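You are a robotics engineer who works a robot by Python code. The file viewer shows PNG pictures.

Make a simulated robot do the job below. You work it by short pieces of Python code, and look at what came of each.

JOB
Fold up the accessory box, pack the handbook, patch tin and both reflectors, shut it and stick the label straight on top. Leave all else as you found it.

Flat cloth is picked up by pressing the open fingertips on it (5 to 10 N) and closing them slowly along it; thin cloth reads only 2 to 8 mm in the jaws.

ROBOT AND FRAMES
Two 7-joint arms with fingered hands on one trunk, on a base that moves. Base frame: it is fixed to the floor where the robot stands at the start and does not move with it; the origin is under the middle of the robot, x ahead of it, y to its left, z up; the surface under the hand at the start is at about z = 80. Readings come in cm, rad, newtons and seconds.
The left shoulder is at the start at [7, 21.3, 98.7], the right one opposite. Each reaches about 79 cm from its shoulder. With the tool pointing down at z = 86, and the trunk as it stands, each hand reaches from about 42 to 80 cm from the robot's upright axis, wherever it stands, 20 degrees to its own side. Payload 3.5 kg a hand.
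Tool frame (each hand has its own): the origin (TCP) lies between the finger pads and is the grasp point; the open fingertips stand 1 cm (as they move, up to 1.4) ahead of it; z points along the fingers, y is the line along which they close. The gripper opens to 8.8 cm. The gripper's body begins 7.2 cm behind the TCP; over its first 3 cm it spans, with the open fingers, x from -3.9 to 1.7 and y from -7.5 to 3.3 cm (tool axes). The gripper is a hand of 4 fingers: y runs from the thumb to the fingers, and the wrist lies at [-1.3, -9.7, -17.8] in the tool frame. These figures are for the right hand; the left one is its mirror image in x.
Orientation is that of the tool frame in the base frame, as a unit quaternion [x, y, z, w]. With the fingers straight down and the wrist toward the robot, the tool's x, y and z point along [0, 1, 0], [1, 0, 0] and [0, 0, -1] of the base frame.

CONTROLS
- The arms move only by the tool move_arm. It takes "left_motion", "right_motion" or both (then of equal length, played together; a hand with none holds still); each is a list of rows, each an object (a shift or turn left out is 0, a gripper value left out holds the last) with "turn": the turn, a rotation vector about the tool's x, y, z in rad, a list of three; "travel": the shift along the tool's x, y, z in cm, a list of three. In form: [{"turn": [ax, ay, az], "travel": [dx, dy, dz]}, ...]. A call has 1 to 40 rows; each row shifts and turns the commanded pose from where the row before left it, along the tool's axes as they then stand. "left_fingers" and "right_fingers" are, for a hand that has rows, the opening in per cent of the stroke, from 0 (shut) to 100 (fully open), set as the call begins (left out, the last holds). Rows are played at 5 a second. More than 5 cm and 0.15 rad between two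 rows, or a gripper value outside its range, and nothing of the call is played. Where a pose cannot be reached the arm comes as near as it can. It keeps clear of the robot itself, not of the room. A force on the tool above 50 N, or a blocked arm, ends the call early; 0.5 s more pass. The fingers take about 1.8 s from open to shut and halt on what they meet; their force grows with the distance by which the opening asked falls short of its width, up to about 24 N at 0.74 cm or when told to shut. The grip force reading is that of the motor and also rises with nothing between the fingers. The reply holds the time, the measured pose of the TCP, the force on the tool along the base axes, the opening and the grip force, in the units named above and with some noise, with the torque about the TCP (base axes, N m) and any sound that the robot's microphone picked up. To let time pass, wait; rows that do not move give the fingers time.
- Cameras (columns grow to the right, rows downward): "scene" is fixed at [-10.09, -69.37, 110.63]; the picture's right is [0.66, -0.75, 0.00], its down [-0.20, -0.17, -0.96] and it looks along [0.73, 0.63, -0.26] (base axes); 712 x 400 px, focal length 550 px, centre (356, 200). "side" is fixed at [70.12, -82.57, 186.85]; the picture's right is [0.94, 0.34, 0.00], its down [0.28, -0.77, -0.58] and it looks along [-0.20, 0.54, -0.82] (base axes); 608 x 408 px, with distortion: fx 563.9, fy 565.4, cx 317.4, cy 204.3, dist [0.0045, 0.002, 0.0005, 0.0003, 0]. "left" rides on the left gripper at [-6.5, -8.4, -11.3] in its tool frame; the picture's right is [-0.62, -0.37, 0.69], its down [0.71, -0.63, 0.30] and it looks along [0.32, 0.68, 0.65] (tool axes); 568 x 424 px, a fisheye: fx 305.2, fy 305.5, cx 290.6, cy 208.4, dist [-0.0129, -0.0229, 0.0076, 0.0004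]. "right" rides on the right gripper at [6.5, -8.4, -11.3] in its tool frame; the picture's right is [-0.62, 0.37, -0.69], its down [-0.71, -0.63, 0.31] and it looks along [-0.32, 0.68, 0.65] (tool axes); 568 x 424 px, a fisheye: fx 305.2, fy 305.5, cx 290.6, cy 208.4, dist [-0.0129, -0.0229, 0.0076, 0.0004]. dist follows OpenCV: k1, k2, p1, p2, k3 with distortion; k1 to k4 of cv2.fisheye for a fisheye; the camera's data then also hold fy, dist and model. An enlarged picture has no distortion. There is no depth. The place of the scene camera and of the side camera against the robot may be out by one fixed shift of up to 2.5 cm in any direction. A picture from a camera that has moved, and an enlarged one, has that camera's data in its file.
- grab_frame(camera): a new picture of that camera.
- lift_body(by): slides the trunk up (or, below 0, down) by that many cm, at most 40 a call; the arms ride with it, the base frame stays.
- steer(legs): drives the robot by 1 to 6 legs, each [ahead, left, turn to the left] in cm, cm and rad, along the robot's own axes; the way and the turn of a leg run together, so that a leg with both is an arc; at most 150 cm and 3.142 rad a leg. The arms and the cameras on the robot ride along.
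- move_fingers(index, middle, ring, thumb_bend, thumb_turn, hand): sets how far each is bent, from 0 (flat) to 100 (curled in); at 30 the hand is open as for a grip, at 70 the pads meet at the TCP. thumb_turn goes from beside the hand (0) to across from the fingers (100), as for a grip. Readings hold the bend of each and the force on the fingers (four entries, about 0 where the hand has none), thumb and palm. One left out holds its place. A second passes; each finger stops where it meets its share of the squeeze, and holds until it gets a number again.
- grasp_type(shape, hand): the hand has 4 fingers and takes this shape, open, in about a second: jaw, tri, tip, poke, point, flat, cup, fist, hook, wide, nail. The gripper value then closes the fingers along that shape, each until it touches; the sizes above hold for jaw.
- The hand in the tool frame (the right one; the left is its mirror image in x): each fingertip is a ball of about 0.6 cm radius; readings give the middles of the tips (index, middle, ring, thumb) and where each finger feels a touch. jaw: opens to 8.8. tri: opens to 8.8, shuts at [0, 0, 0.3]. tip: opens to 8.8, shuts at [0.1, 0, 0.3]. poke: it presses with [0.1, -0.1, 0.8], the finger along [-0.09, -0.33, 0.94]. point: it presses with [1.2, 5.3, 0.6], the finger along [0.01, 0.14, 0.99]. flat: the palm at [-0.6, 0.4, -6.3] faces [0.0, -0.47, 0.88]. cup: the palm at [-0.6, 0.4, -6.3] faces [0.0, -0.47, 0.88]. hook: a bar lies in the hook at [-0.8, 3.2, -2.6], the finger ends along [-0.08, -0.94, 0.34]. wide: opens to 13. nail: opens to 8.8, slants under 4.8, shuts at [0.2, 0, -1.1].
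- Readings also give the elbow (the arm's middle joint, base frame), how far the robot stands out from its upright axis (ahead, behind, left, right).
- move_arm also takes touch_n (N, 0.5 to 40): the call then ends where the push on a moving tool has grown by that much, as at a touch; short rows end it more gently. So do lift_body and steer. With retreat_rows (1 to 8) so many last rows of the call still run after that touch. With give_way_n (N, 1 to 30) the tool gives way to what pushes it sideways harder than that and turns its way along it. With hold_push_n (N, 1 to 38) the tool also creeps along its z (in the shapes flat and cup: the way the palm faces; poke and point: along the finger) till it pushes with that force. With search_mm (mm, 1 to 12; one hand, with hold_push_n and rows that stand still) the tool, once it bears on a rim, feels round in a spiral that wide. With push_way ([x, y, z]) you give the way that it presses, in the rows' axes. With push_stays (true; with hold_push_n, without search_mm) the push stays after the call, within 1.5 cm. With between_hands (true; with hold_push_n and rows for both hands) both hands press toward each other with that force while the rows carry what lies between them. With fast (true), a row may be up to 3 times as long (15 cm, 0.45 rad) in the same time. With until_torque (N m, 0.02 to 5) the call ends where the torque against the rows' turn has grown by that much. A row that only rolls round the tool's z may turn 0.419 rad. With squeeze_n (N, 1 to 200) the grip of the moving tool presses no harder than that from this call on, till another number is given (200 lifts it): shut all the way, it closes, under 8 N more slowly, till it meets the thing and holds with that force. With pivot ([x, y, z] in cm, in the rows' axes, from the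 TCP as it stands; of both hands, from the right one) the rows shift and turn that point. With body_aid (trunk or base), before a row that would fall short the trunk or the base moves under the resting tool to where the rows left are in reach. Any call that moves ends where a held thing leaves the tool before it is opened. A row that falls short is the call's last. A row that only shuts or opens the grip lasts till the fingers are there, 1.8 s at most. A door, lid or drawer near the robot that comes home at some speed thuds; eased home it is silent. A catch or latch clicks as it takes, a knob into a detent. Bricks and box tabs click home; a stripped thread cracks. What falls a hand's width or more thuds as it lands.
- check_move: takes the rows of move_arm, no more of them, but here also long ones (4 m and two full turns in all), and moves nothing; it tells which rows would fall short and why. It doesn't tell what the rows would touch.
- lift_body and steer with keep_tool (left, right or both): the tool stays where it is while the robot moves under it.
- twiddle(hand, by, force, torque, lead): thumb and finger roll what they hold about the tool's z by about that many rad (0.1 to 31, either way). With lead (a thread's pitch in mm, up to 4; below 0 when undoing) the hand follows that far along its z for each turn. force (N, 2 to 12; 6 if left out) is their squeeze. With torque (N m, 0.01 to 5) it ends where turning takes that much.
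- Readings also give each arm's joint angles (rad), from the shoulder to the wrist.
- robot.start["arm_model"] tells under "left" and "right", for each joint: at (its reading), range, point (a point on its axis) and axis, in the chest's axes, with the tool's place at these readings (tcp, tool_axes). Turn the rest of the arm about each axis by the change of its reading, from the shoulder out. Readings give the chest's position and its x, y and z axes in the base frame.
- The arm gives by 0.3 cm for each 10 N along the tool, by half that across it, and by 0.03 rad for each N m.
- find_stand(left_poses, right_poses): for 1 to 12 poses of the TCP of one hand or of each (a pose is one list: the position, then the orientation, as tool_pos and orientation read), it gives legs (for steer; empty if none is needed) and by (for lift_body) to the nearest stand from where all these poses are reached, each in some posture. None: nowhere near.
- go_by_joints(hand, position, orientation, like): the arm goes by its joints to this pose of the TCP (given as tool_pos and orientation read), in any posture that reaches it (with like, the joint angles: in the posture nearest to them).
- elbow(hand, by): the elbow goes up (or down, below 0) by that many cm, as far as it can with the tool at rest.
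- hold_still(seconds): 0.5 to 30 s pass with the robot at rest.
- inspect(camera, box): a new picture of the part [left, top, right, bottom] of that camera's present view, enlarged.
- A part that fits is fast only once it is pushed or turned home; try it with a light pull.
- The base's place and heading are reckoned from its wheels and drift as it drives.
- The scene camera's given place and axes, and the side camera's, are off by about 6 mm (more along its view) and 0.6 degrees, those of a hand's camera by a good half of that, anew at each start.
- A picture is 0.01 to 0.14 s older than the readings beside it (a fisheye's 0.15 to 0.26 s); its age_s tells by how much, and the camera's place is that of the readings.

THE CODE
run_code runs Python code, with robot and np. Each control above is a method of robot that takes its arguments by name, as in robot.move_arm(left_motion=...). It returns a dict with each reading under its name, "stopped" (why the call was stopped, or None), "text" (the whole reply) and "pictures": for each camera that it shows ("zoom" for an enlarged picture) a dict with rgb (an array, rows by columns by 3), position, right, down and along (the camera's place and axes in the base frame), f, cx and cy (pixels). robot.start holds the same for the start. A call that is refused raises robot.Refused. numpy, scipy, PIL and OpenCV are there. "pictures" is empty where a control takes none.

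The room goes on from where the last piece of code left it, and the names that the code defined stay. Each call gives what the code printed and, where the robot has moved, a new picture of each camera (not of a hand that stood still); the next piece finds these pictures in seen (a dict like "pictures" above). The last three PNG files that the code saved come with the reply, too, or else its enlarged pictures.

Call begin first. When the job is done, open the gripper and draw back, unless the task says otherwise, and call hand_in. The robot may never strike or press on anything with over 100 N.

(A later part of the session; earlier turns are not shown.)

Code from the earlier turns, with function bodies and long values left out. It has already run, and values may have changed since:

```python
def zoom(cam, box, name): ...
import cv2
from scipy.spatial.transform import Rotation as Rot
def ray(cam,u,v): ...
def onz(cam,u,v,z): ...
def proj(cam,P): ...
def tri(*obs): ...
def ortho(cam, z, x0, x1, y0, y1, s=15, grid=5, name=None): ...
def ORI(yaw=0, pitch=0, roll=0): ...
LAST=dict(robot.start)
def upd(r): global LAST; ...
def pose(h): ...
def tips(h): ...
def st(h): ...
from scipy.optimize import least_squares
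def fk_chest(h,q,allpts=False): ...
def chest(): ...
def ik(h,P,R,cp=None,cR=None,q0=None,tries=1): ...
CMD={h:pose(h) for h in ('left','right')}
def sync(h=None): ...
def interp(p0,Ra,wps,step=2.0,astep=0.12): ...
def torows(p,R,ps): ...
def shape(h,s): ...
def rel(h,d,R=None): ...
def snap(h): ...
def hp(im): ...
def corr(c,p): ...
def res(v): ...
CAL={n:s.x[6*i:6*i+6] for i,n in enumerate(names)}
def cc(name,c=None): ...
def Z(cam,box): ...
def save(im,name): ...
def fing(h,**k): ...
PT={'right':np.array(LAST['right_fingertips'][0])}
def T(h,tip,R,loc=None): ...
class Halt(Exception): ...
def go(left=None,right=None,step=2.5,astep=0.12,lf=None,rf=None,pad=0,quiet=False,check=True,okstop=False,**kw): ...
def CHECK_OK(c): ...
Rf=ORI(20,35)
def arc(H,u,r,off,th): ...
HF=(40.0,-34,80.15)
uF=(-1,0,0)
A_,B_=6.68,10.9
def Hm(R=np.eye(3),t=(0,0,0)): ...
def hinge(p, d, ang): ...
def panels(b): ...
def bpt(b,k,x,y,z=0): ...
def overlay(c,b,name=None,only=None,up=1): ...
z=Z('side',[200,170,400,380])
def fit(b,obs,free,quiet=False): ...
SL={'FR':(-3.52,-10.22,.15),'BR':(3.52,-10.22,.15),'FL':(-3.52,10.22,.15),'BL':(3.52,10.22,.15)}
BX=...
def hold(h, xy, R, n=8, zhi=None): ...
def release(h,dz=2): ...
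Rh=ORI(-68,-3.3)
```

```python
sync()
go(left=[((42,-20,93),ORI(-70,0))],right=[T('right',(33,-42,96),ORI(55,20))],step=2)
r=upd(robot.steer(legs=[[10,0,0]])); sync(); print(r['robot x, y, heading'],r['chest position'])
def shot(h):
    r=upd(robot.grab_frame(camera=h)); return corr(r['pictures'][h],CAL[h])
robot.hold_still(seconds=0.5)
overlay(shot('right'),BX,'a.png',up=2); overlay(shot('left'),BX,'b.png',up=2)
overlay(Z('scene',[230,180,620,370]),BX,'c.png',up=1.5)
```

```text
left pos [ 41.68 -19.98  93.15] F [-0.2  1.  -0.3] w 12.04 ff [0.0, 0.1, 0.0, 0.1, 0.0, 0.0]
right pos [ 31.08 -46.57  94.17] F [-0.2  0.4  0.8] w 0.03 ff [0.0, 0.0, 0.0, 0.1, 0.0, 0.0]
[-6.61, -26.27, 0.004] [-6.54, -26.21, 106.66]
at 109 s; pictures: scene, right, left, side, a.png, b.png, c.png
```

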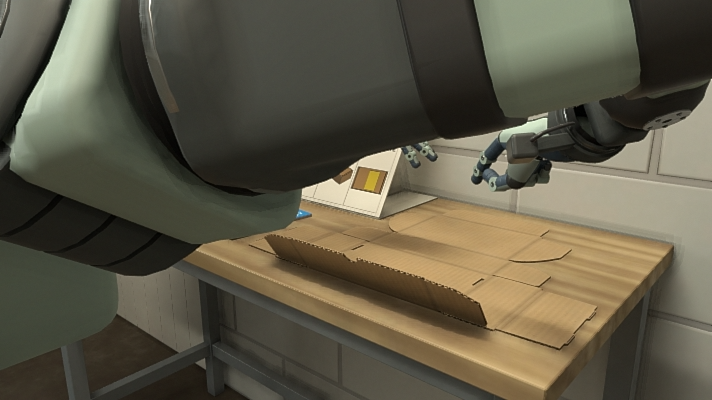

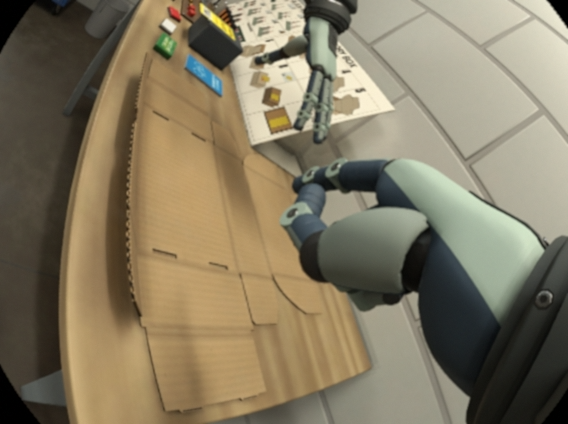

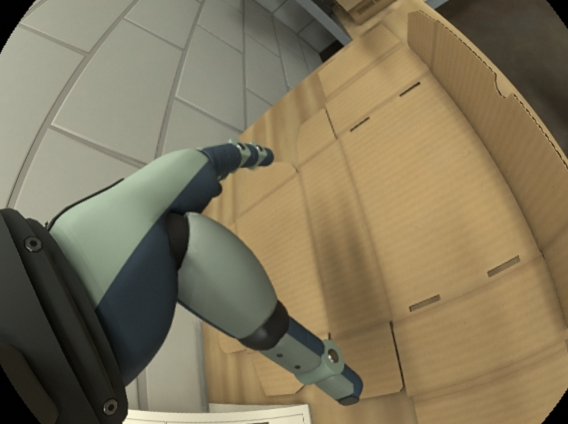

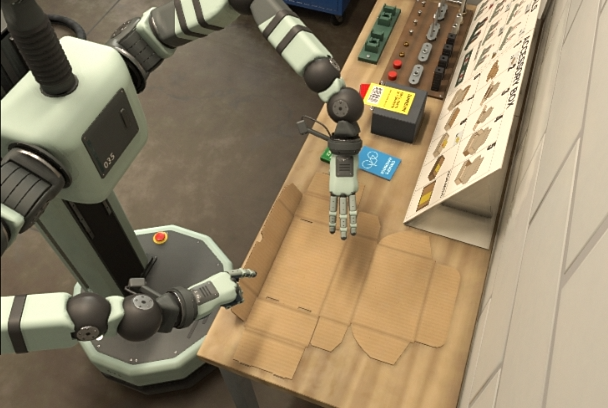

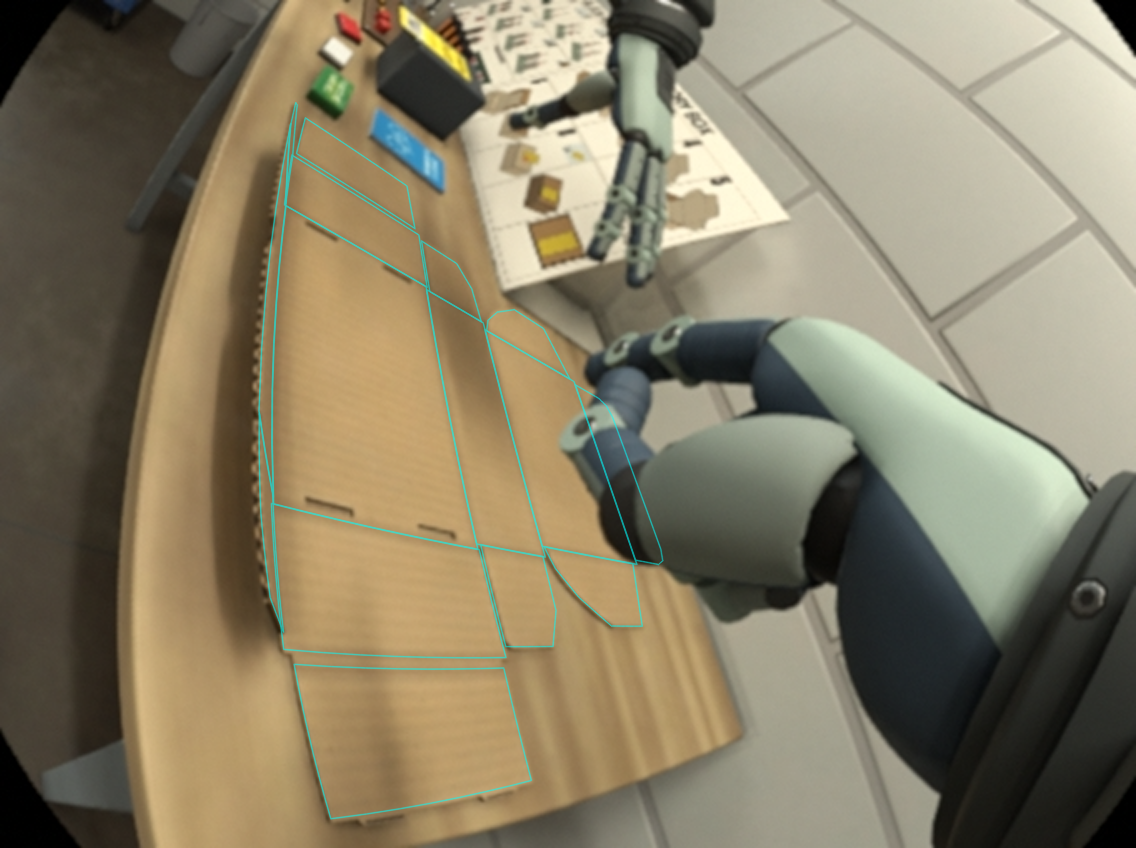

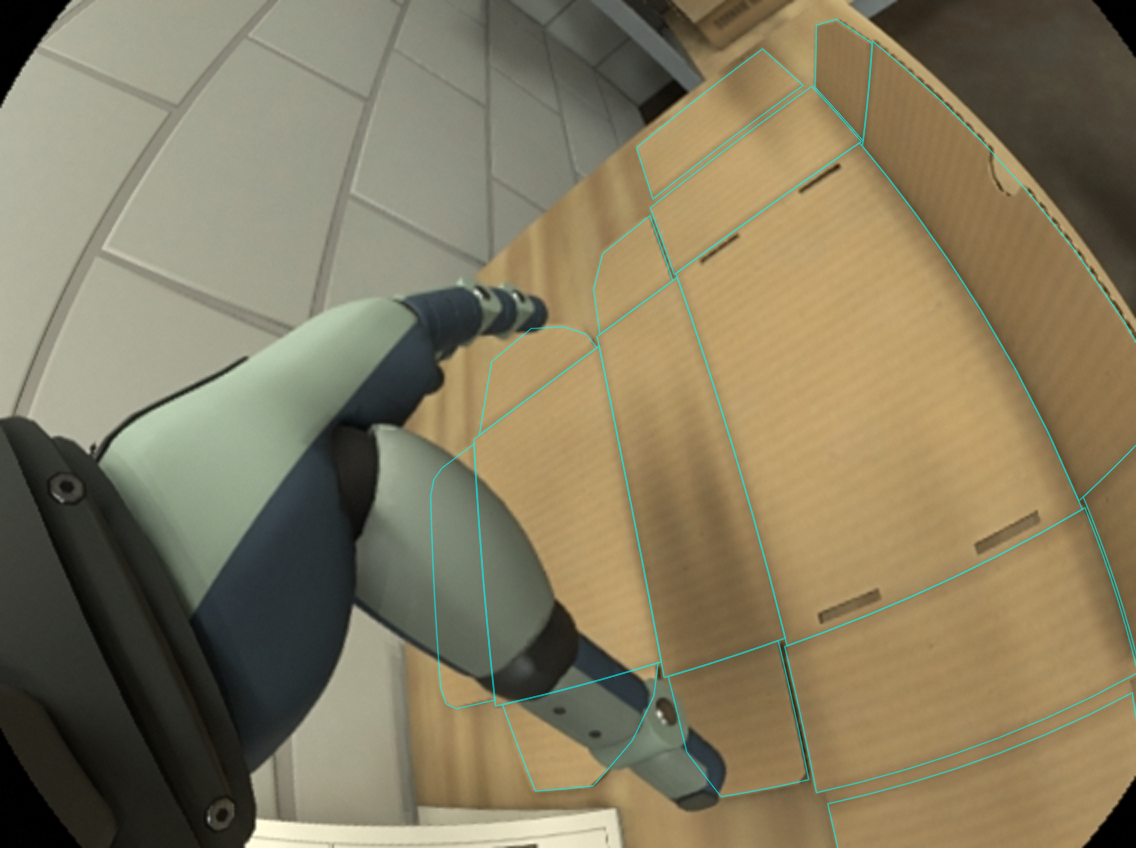

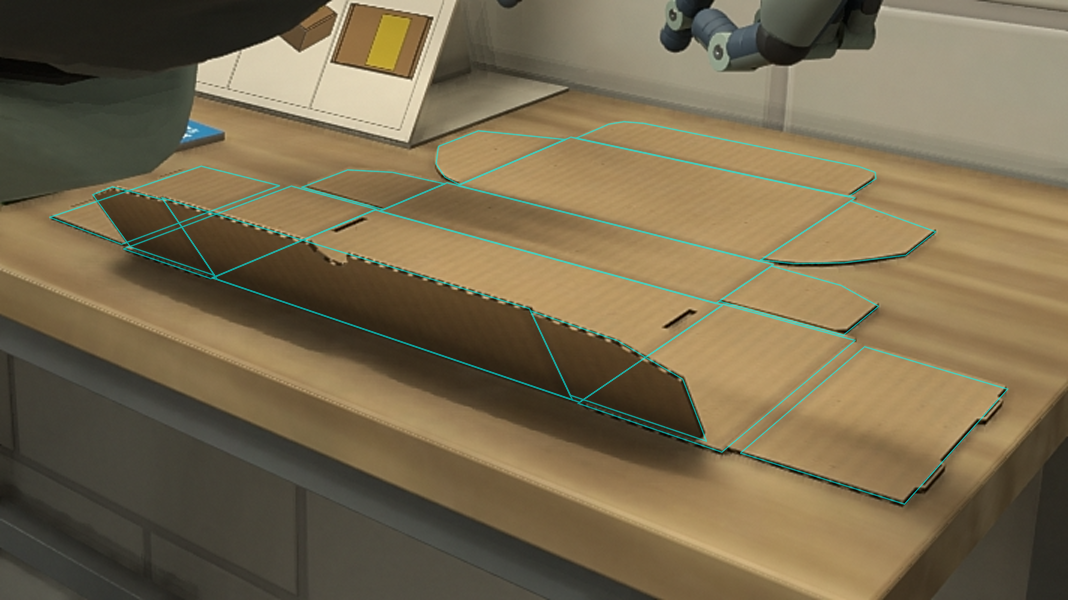

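```python
Rh=ORI(-80,-3.3)
go(left=[((50,-24,86),Rh)],step=2)
hold('left',(50,-24.5),Rh,n=12); print(tips('left'))
shape('right','nail'); go(right=[],rf=42,pad=8); print(LAST['right_fingertips'],LAST['right_bend'])
fing('right',index=100); upd(robot.hold_still(seconds=0.8)); print(LAST['right_fingertips'],LAST['right_bend'])
sync('right')
go(right=[((45,-53,86),ORI(90,0))],step=2)
print(tips('right'))
z=Z('scene',[480,220,680,360]); save(z['rgb'],'a.png')
```

```text
left pos [ 50.06 -23.75  85.9 ] F [-0.2  0.4 -0.5] w 12.04 ff [0.0, 0.1, 0.0, 0.1, 0.0, 0.1]
  TXT ['stopped in row 12 (left hand): TOUCH']
left pos [ 50.12 -24.66  79.8 ] F [-1.6  0.8 12.3] w 12.37 ff [6.3, 0.0, 0.1, 0.1, 5.1, 0.0]
[[ 50.25 -32.12  80.8 ]
 [ 52.55 -33.5   81.21]
 [ 54.3  -32.38  81.42]
 [ 50.1  -18.19  80.78]]
right pos [ 41.03 -46.57  94.34] F [ 1.  -0.3  1. ] w 3.75 ff [0.0, 0.0, 0.0, 0.0, 0.0, 0.0]
[[0.11, 2.56, -1.05], [-0.79, -0.26, -3.93], [-2.13, -0.61, -4.62], [0.01, -2.5, -1.04]] [61.0, 93.0, 95.0, 41.0, 100.0]
[[0.39, -0.87, -4.29], [-0.79, -0.26, -3.93], [-2.13, -0.61, -4.62], [0.01, -2.5, -1.04]] [96.0, 93.0, 95.0, 41.0, 100.0]
right pos [ 44.97 -52.88  85.93] F [-0.1  0.7 -0.2] w 2.7 ff [0.0, 0.1, 0.0, 0.1, 0.0, 0.1]
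[[ 44.59 -53.44  90.79]
 [ 45.76 -53.14  89.86]
 [ 47.1  -53.49  90.55]
 [ 44.97 -55.38  86.97]]
at 124 s; pictures: scene, right, left, side, a.png
```

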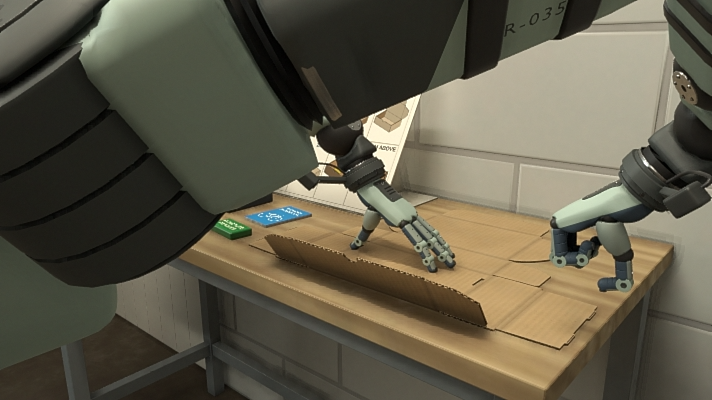

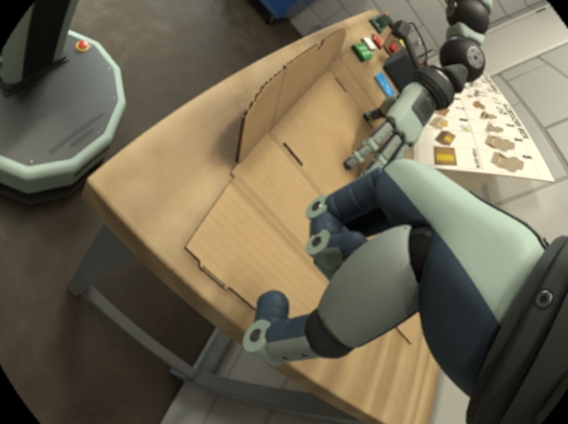

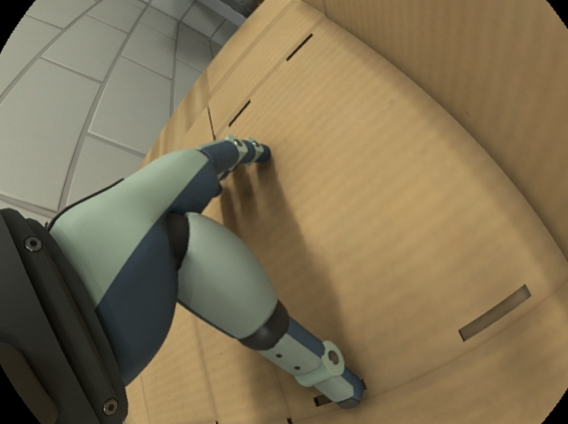

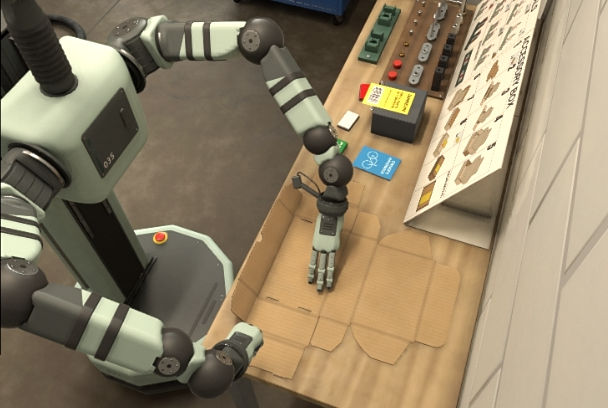

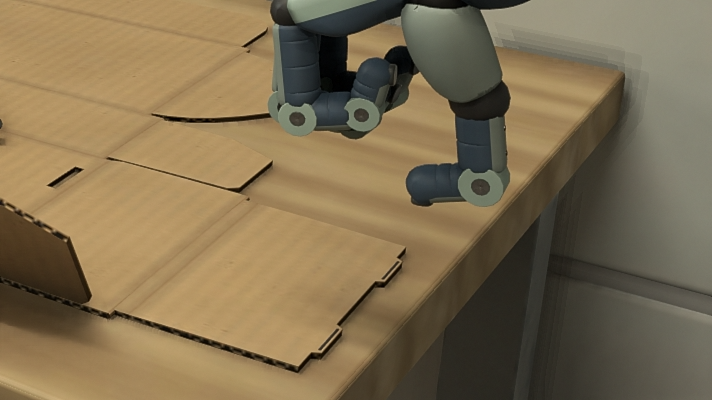

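```python
TH={'right':np.array(LAST['right_fingertips'][3])}
Rn=ORI(90,-3)
e=bpt(BX,'IR',0,-24.5); print(e)
go(right=[T('right',(e[0],-53.8,81.6),Rn,TH['right'])],step=1.5)
go(right=[T('right',(e[0],-53.8,79.8),Rn,TH['right'])],step=0.12,touch_n=2)
print(tips('right')[3],LAST.get('right_touch'),LAST['right_fingertips'][3])
z=Z('scene',[540,280,650,360]); save(z['rgb'],'a.png')
```

```text
[ 47.95 -52.72  80.15]
right pos [ 48.06 -51.44  80.35] F [-0.1  0.6  0.5] w 2.7 ff [0.0, 0.0, 0.0, 0.1, 0.1, 0.0]
right pos [ 47.95 -51.41  79.53] F [ 0.1 -0.1  1.3] w 2.83 ff [0.1, 0.0, 0.0, 0.1, 1.4, 0.0]
  TXT ['stopped in row 11 (right hand): TOUCH']
[ 47.89 -53.83  80.84] [None, None, None, [-0.29, -2.16, -0.51]] [0.06, -2.49, -1.17]
at 128 s; pictures: scene, right, side, a.png
```

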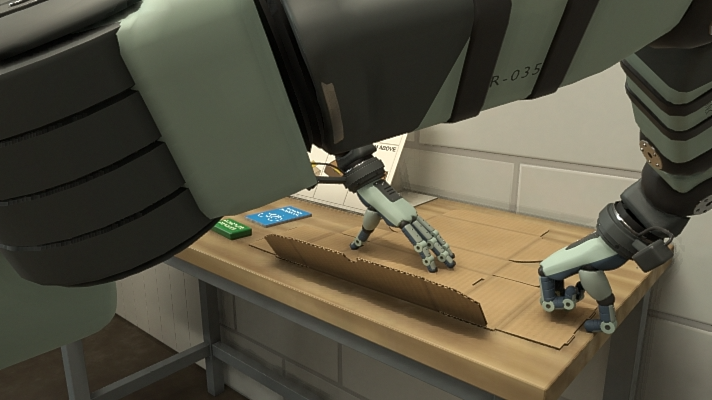

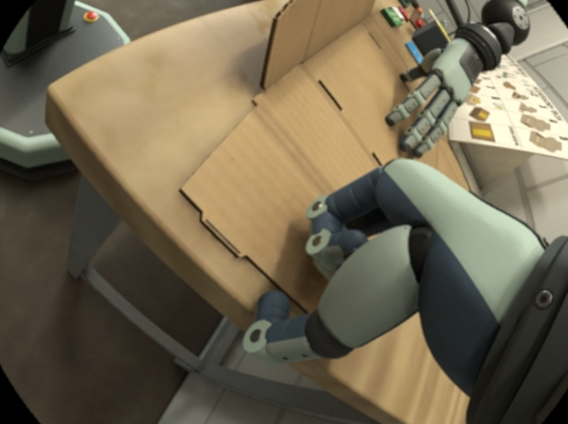

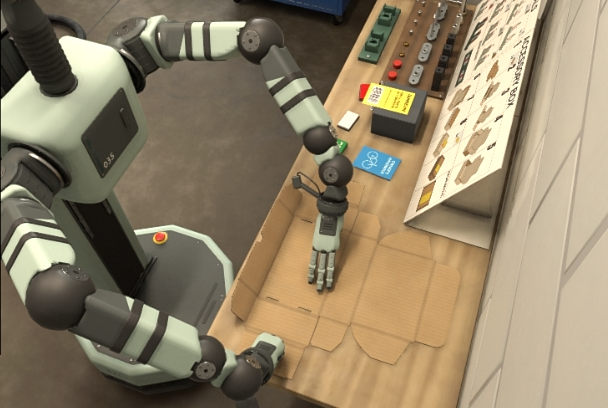

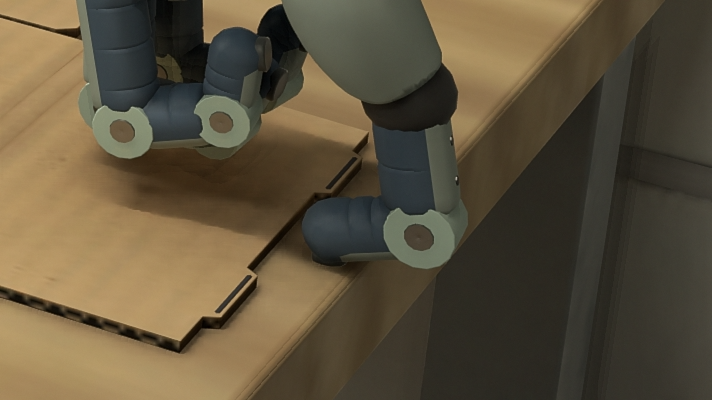

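```python
ims=[]
for i in range(3):
    r=go(right=[rel('right',(0,0.55,0))],step=0.08,touch_n=5)
    print(tips('right')[3],LAST.get('right_touch'),LAST['right_fingertips'][3])
    z=Z('scene',[560,295,630,350]); ims.append(z['rgb'])
    if r['stopped']: break
save(np.vstack(ims),'a.png')
```

```text
right pos [ 48.04 -50.8   79.56] F [ 0.2  0.4 -0.2] w 2.83 ff [0.0, 0.1, 0.0, 0.1, 0.1, 0.1]
[ 48.07 -53.21  80.78] [None, None, None, [-0.29, -2.16, -0.51]] [-0.03, -2.47, -1.09]
right pos [ 47.91 -50.56  79.44] F [ 0.7 -2.7  1.9] w 2.89 ff [0.1, 0.0, 0.0, 0.0, 3.6, 0.0]
  TXT ['stopped in row 7 (right hand): TOUCH']
[ 47.88 -53.13  80.67] [None, None, None, [0.04, -2.26, -0.69]] [0.03, -2.63, -1.09]
at 132 s; pictures: scene, right, side, a.png
```

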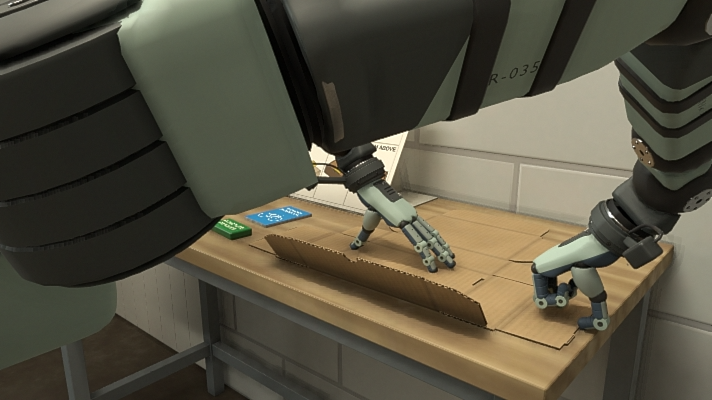

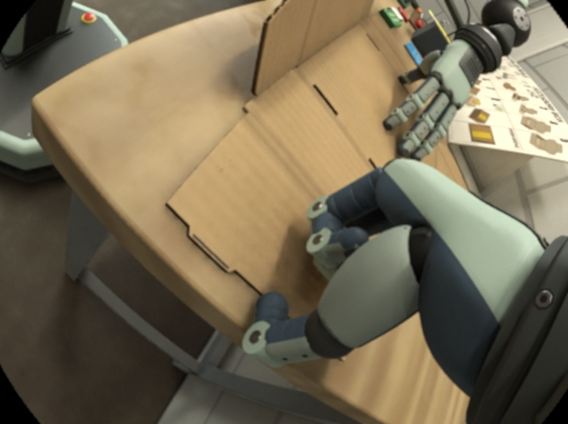

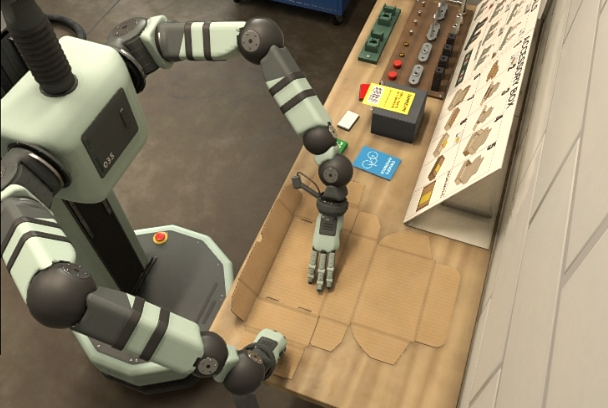

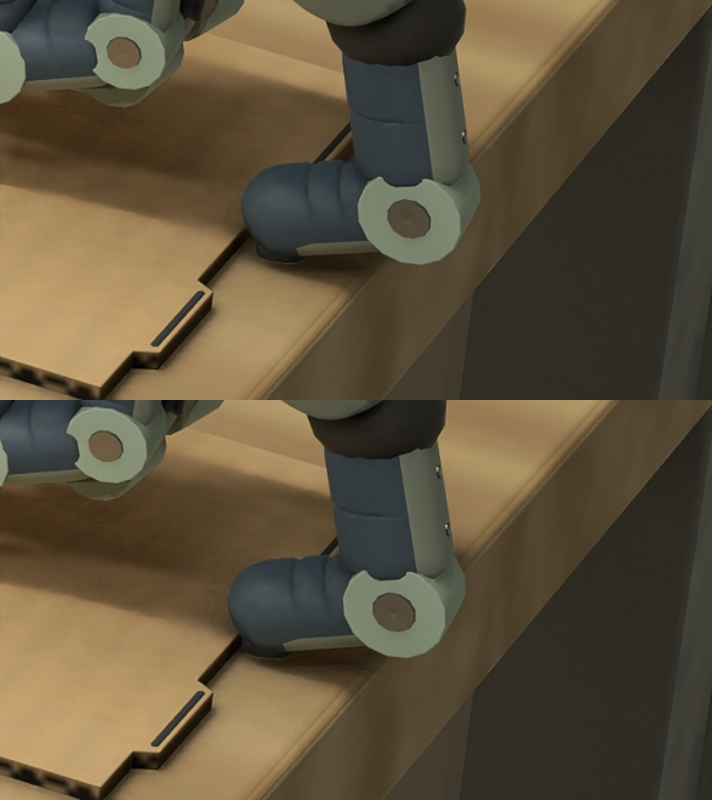

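```python
sync('right')
go(right=[rel('right',(0,-0.8,0.3)),rel('right',(0,-1.5,8))],step=1.5,quiet=True)
def pusher(h):
    shape(h,'point'); fing(h,index=28,middle=100,ring=100,thumb_bend=100,thumb_turn=0); upd(robot.hold_still(seconds=1.0))
    PT[h]=np.array(LAST[h+'_fingertips'][0]); print(LAST[h+'_fingertips'],LAST[h+'_bend'])
pusher('right'); sync('right')
Rp=ORI(65,5)
print(ik('right',*T('right',(35.5,-35.5,84),Rp))[:2])
go(right=[T('right',(38,-42,93),Rp),T('right',(34.8,-35.5,90),Rp)],step=2)
z=Z('scene',[330,150,600,350]); save(z['rgb'],'a.png')
```

```text
[[0.47, 5.24, 0.13], [-0.89, -0.58, -4.79], [-2.08, -0.8, -5.25], [2.07, 3.0, -3.0]] [28.0, 100.0, 100.0, 100.0, 81.0]
(array([ 1.89,  1.14,  1.14,  2.23,  0.65, -0.05, -1.61]), np.float64(0.0009959083643702852))
right pos [ 33.21 -40.58  89.9 ] F [ 0.6 -0.5  0.9] w 2.59 ff [0.0, 0.0, 0.1, 0.0, 0.0, 0.0]
at 140 s; pictures: scene, right, side, a.png
```

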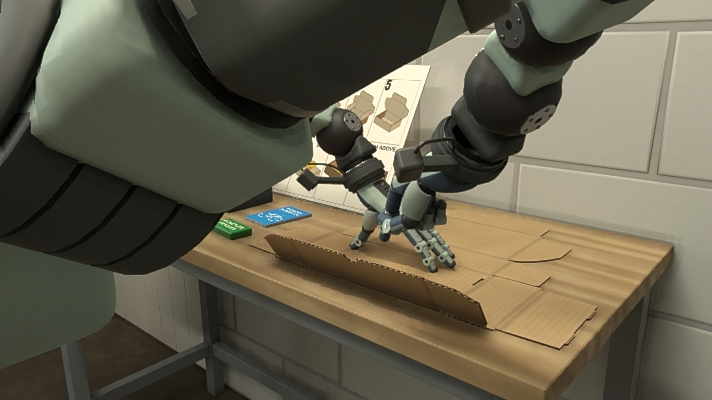

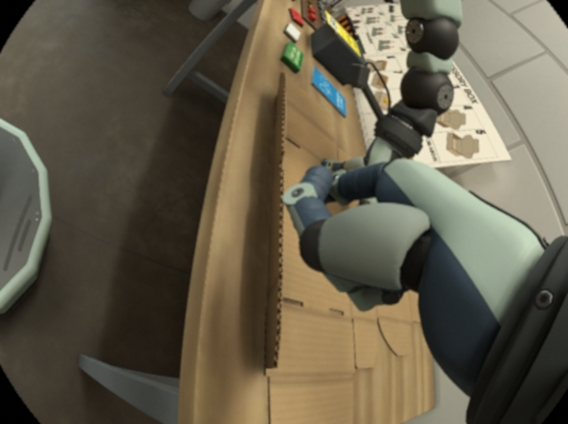

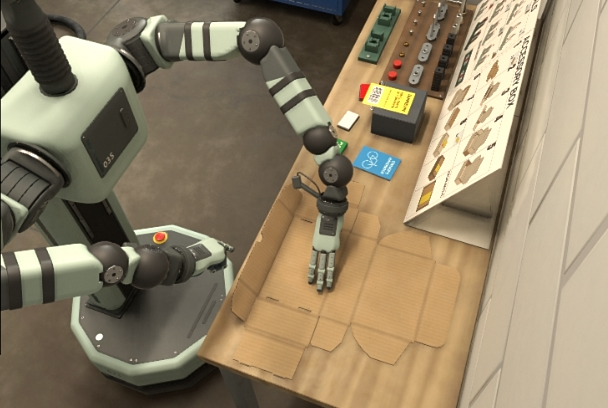

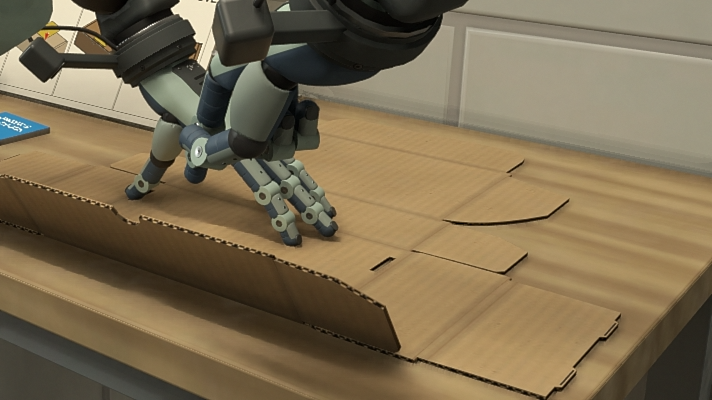

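```python
def wallpt(b,k,ang,x,y,off):
    bb=dict(b); bb[k]=ang; return bpt(bb,k,x,y,-off)
go(right=[T('right',(35.6,-35.5,84.4),Rp)],step=1,touch_n=3)
for ths in [(65,75,85),(95,105),(112,118,124)]:
    r=go(right=[T('right',wallpt(BX,'F',t,-A_-5.3,-7.3,0.78),Rp) for t in ths],step=0.45,touch_n=7)
    print(ths,tips('right')[0],LAST['left_contact_force'])
    if r['stopped']: break
z=Z('side',[200,190,360,350]); b2=dict(BX,F=124); overlay(z,b2,'a.png',up=1.5)
go(right=[T('right',wallpt(BX,'F',t,-A_-5.3,-7.3,0.78),Rp) for t in (110,95,80,70)]+[T('right',(37,-44,93),Rp)],step=1)
z=Z('side',[200,190,360,350]); b2=dict(BX,F=90); overlay(z,b2,'b.png',up=1.5)
overlay(shot('right'),b2,'c.png',up=2)
```

```text
right pos [ 34.03 -40.63  84.27] F [ 0.2 -0.7  0.4] w 2.59 ff [0.1, 0.0, 0.0, 0.1, 0.0, 0.0]
right pos [ 38.09 -40.75  85.36] F [-3.2 -0.4 -0.8] w 2.69 ff [2.9, 0.0, 0.0, 0.1, 0.0, 0.1]
(65, 75, 85) [ 39.99 -35.76  85.86] [1.0, 0.7, 10.8]
right pos [ 39.86 -40.8   85.3 ] F [-2.9 -1.3  0.8] w 2.61 ff [2.4, 0.1, 0.0, 0.0, 0.0, 0.0]
(95, 105) [ 41.33 -35.02  86.03] [1.7, -0.8, 11.8]
right pos [ 41.48 -40.69  84.9 ] F [-2.8 -0.4  1.3] w 2.47 ff [3.6, 0.0, 0.0, 0.1, 0.0, 0.1]
(112, 118, 124) [ 42.67 -34.9   85.6 ] [1.7, 0.0, 10.2]
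right pos [ 35.42 -49.12  92.79] F [-0.3  0.6 -0.2] w 2.4 ff [0.0, 0.0, 0.0, 0.1, 0.1, 0.1]
at 154 s; pictures: scene, right, side, a.png, b.png, c.png
```

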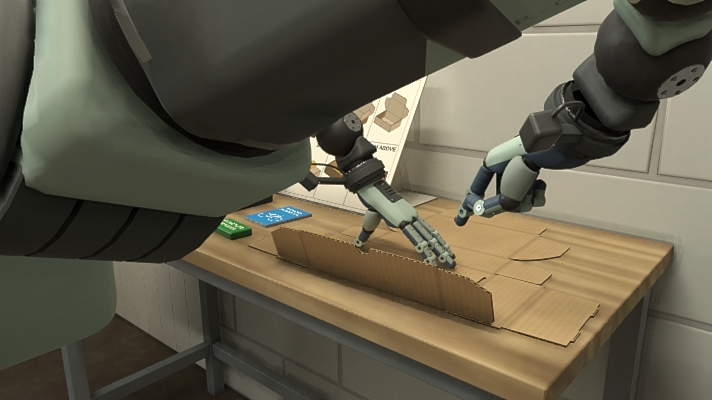

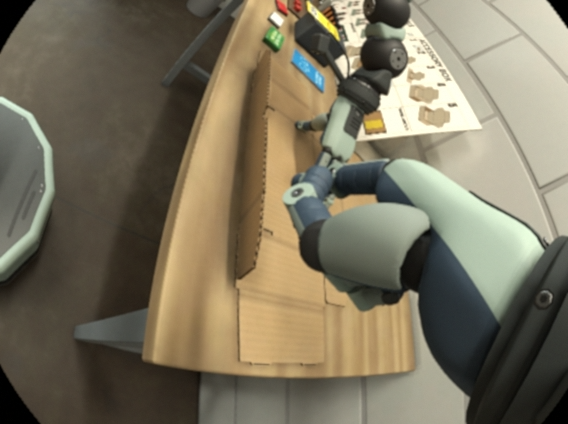

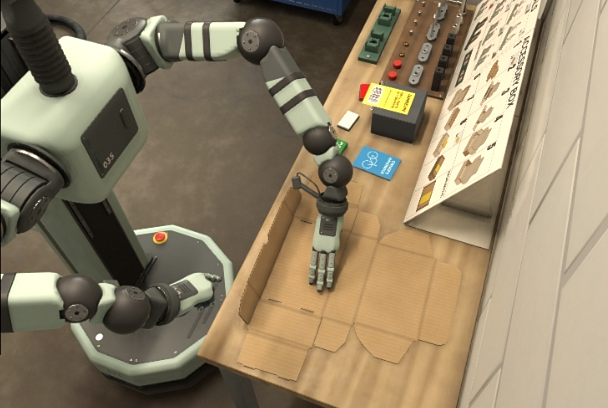

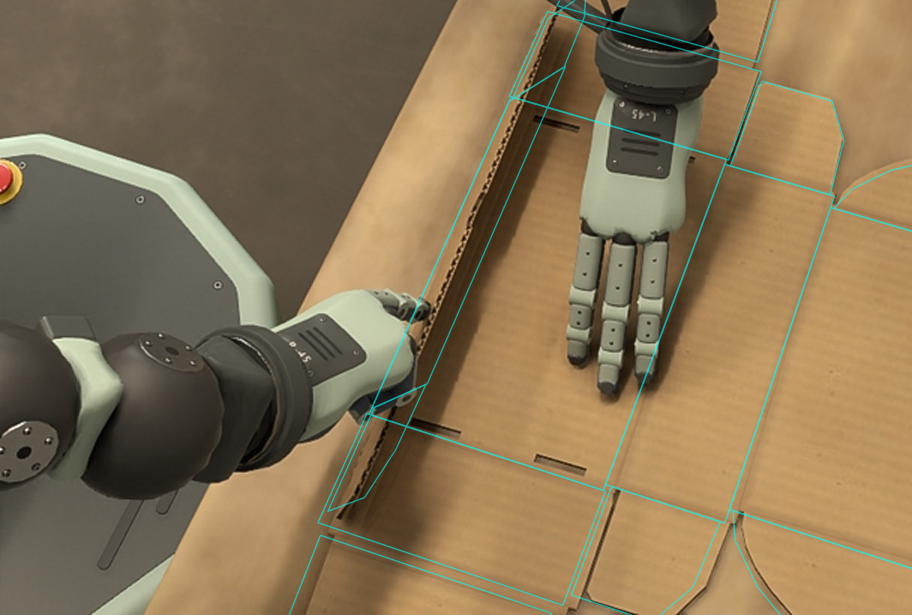

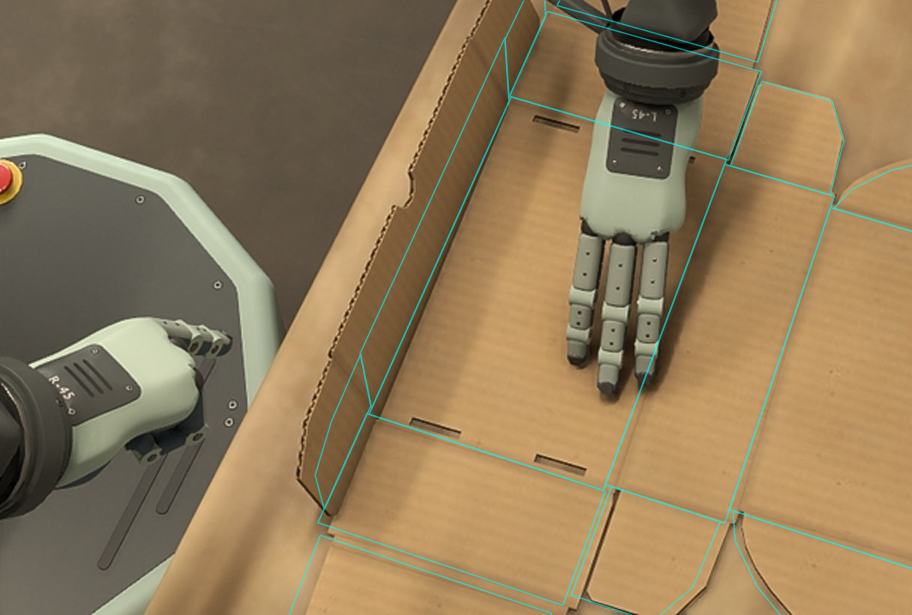

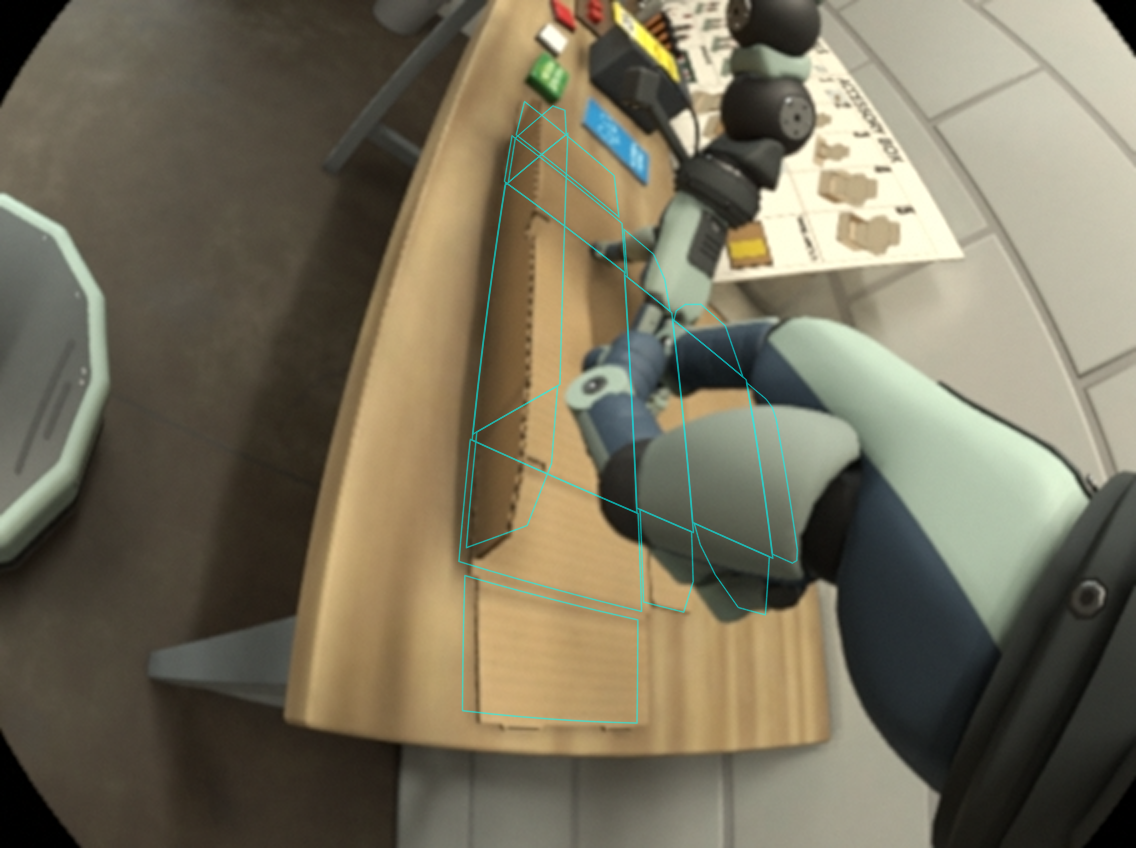

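```python
def U(p,up): return ((p[0]+.5)/up-.5,(p[1]+.5)/up-.5)
BX=fit(BX,[(z,'base',SL['FR'],U((435,428),1.5)),(z,'base',SL['BR'],U((560,464),1.5)),(z,'base',SL['FL'],U((555,124),1.5)),(z,'F',(-A_-6.5,-1.15),U((394,208),1.5))],['x','y','yaw','F'])
def tipangle(b,k,p,off=0.75):
    # fold angle of panel k at which its outer face touches a ball at p
    best=None
    for t in np.arange(-10,200,0.5):
        bb=dict(b); bb[k]=t; M=panels(bb)[k][0]; q=np.linalg.inv(M)@np.array([*p,1.])
        pl=np.array(panels(bb)[k][1]); 
        if (q[:2]>pl.min(0)-1.5).all() and (q[:2]<pl.max(0)+1.5).all():
            e=abs(q[2]+off)
            if best is None or e<best[0]: best=(e,t,q[:2])
    return best[1],np.round(best[2],1)
def wall_angle(b,k,p,off=0.75):
    c,s=np.cos(np.radians(b['yaw'])),np.sin(np.radians(b['yaw'])); d=np.array(p)-[b['x'],b['y'],80.15]
    x,y,zz=c*d[0]+s*d[1],-s*d[0]+c*d[1],d[2]
    o={'F':-x-A_,'B':x-A_,'SL':y-B_,'SR':-y-B_}[k]
    r=np.hypot(o,zz); return round(float(np.degrees(np.arctan2(zz,o)+np.arcsin(off/r))),1),round(float(np.sqrt(r*r-off*off)),2)
Rp=ORI(50,0)
go(right=[T('right',(37.5,-35,89),Rp),T('right',(37.3,-35,85),Rp)],step=1.5)
for ths in [(80,95,110,120),(127,),(131,),(134,),(137,)]:
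    r=go(right=[T('right',wallpt(BX,'F',t,-A_-5.1,-6.5,0.75),Rp) for t in ths],step=0.45,touch_n=8)
    a=wall_angle(BX,'F',tips('right')[0]); print(ths,a,LAST['left_contact_force'])
    if r['stopped'] or a[0]>126: break
z=Z('side',[200,190,360,350]); b2=dict(BX,F=a[0]); overlay(z,b2,'a.png',up=1.5)
go(right=[T('right',wallpt(BX,'F',t,-A_-5.1,-6.5,0.75),Rp) for t in (110,95,80,70)]+[T('right',(37,-44,93),ORI(65,5))],step=1)
z=Z('side',[200,190,360,350]); b2=dict(BX,F=88); overlay(z,b2,'b.png',up=1.5)
```

```text
{'x': 47.72, 'y': -28.49, 'yaw': 2.91, 'F': 71.23} res [ 0.1  0.3  0.1  0.7 -0.3 -0.2  0.1 -0.9]
right pos [ 34.37 -39.68  85.34] F [ 0.2 -0.3  0.6] w 2.4 ff [0.0, 0.0, 0.0, 0.0, 0.1, 0.0]
right pos [ 40.4  -39.42  85.18] F [-3.6 -0.9  1.5] w 2.2 ff [3.7, 0.0, 0.0, 0.1, 0.0, 0.0]
(80, 95, 110, 120) (110.6, 4.93) [1.4, 0.5, 11.0]
right pos [ 40.9  -39.41  84.88] F [-4.  -1.   2.6] w 2.2 ff [4.3, 0.0, 0.0, 0.0, 0.0, 0.0]
(127,) (117.2, 4.79) [0.7, 0.9, 11.8]
right pos [ 41.24 -39.48  84.73] F [-2.7 -2.6  3.3] w 2.2 ff [4.7, 0.0, 0.0, 0.1, 0.0, 0.0]
(131,) (121.7, 4.75) [0.6, -0.1, 11.6]
right pos [ 41.42 -39.42  84.67] F [-3.6  0.3  1.9] w 2.2 ff [4.6, 0.0, 0.0, 0.0, 0.1, 0.0]
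(134,) (123.7, 4.78) [1.1, 0.1, 11.0]
right pos [ 41.51 -39.38  84.55] F [-4.6 -0.7  2.4] w 2.2 ff [4.7, 0.1, 0.1, 0.0, 0.0, 0.1]
(137,) (125.6, 4.71) [1.1, 0.5, 11.5]
right pos [ 35.33 -48.91  92.75] F [-1.1 -0.8  0.1] w 2.28 ff [0.0, 0.0, 0.0, 0.0, 0.1, 0.0]
at 167 s; pictures: scene, right, side, a.png, b.png
```

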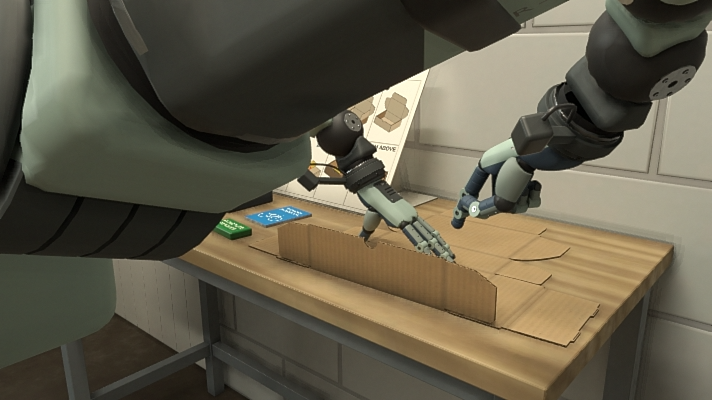

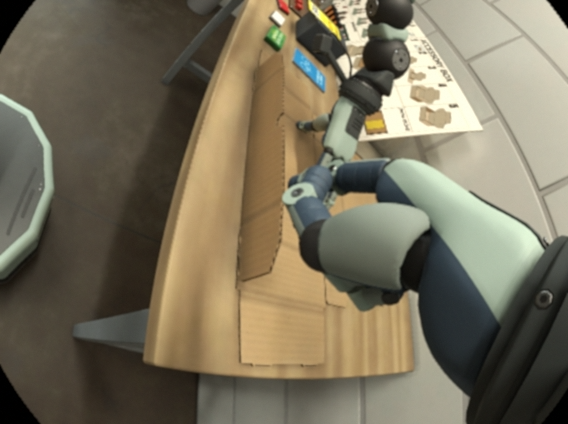

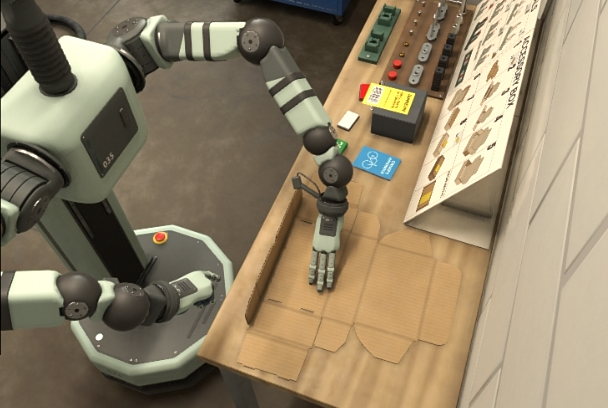

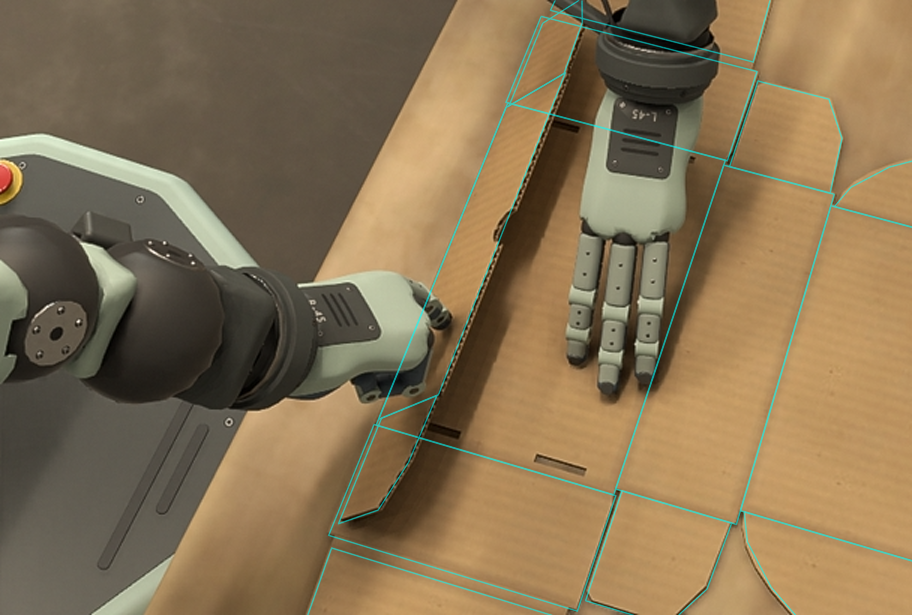

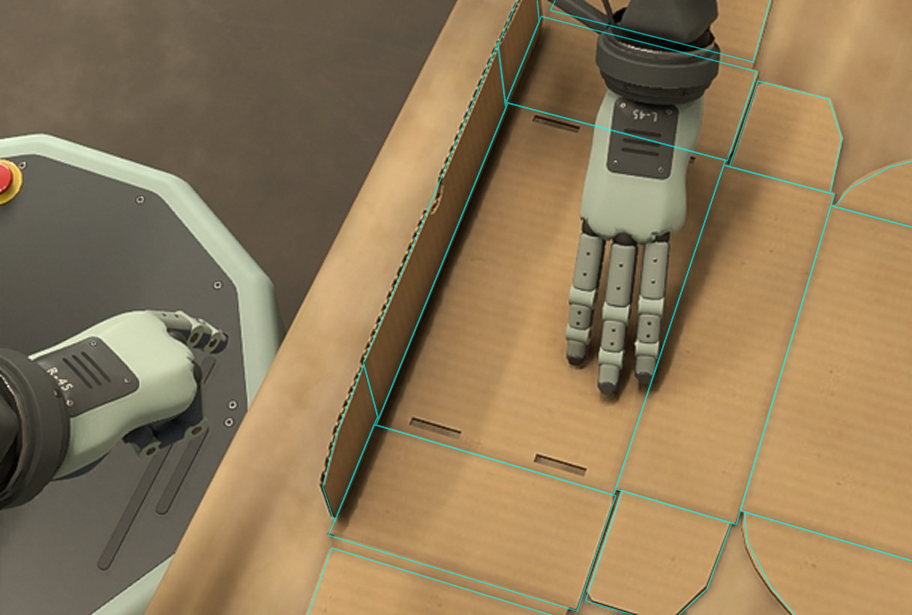

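```python
BX['F']=87
release('left',3)
go(left=[((44,-10,96),ORI(-60,0))],step=2.5,quiet=True)
shape('right','jaw'); sync('right')
g=bpt(BX,'F',-A_-4.4,-3.5); print(g)
Rg=ORI(BX['yaw'],0)
go(right=[(g+[0,0,8],Rg)],rf=35,step=2)
go(right=[(g,Rg)],step=1,touch_n=3)
go(right=[],rf=0,pad=6,squeeze_n=14)
print(LAST['right_fingertips'])
z=Z('scene',[250,150,560,350]); save(z['rgb'],'a.png')
```

```text
TXT ['stopped in row 4 (left hand): the held thing left the tool; the commanded pose is now the measured one']
[ 41.   -32.34  84.54]
right pos [ 40.74 -32.52  92.64] F [0.5 0.  0.4] w 3.05 ff [0.1, 0.1, 0.0, 0.1, 0.0, 0.0]
right pos [ 40.81 -32.39  84.62] F [-0.3 -0.5  0.2] w 3.05 ff [0.0, 0.0, 0.0, 0.1, 0.0, 0.0]
right pos [ 40.81 -32.4   84.63] F [-0.1  0.2  0.1] w 0.0 ff [9.5, 1.2, 2.7, 0.1, 13.4, 0.1]
[[0.25, 0.24, 0.25], [-0.89, 0.3, 0.28], [-2.31, 0.05, 0.09], [0.02, -0.91, 0.18]]
at 182 s; pictures: scene, right, left, side, a.png
```

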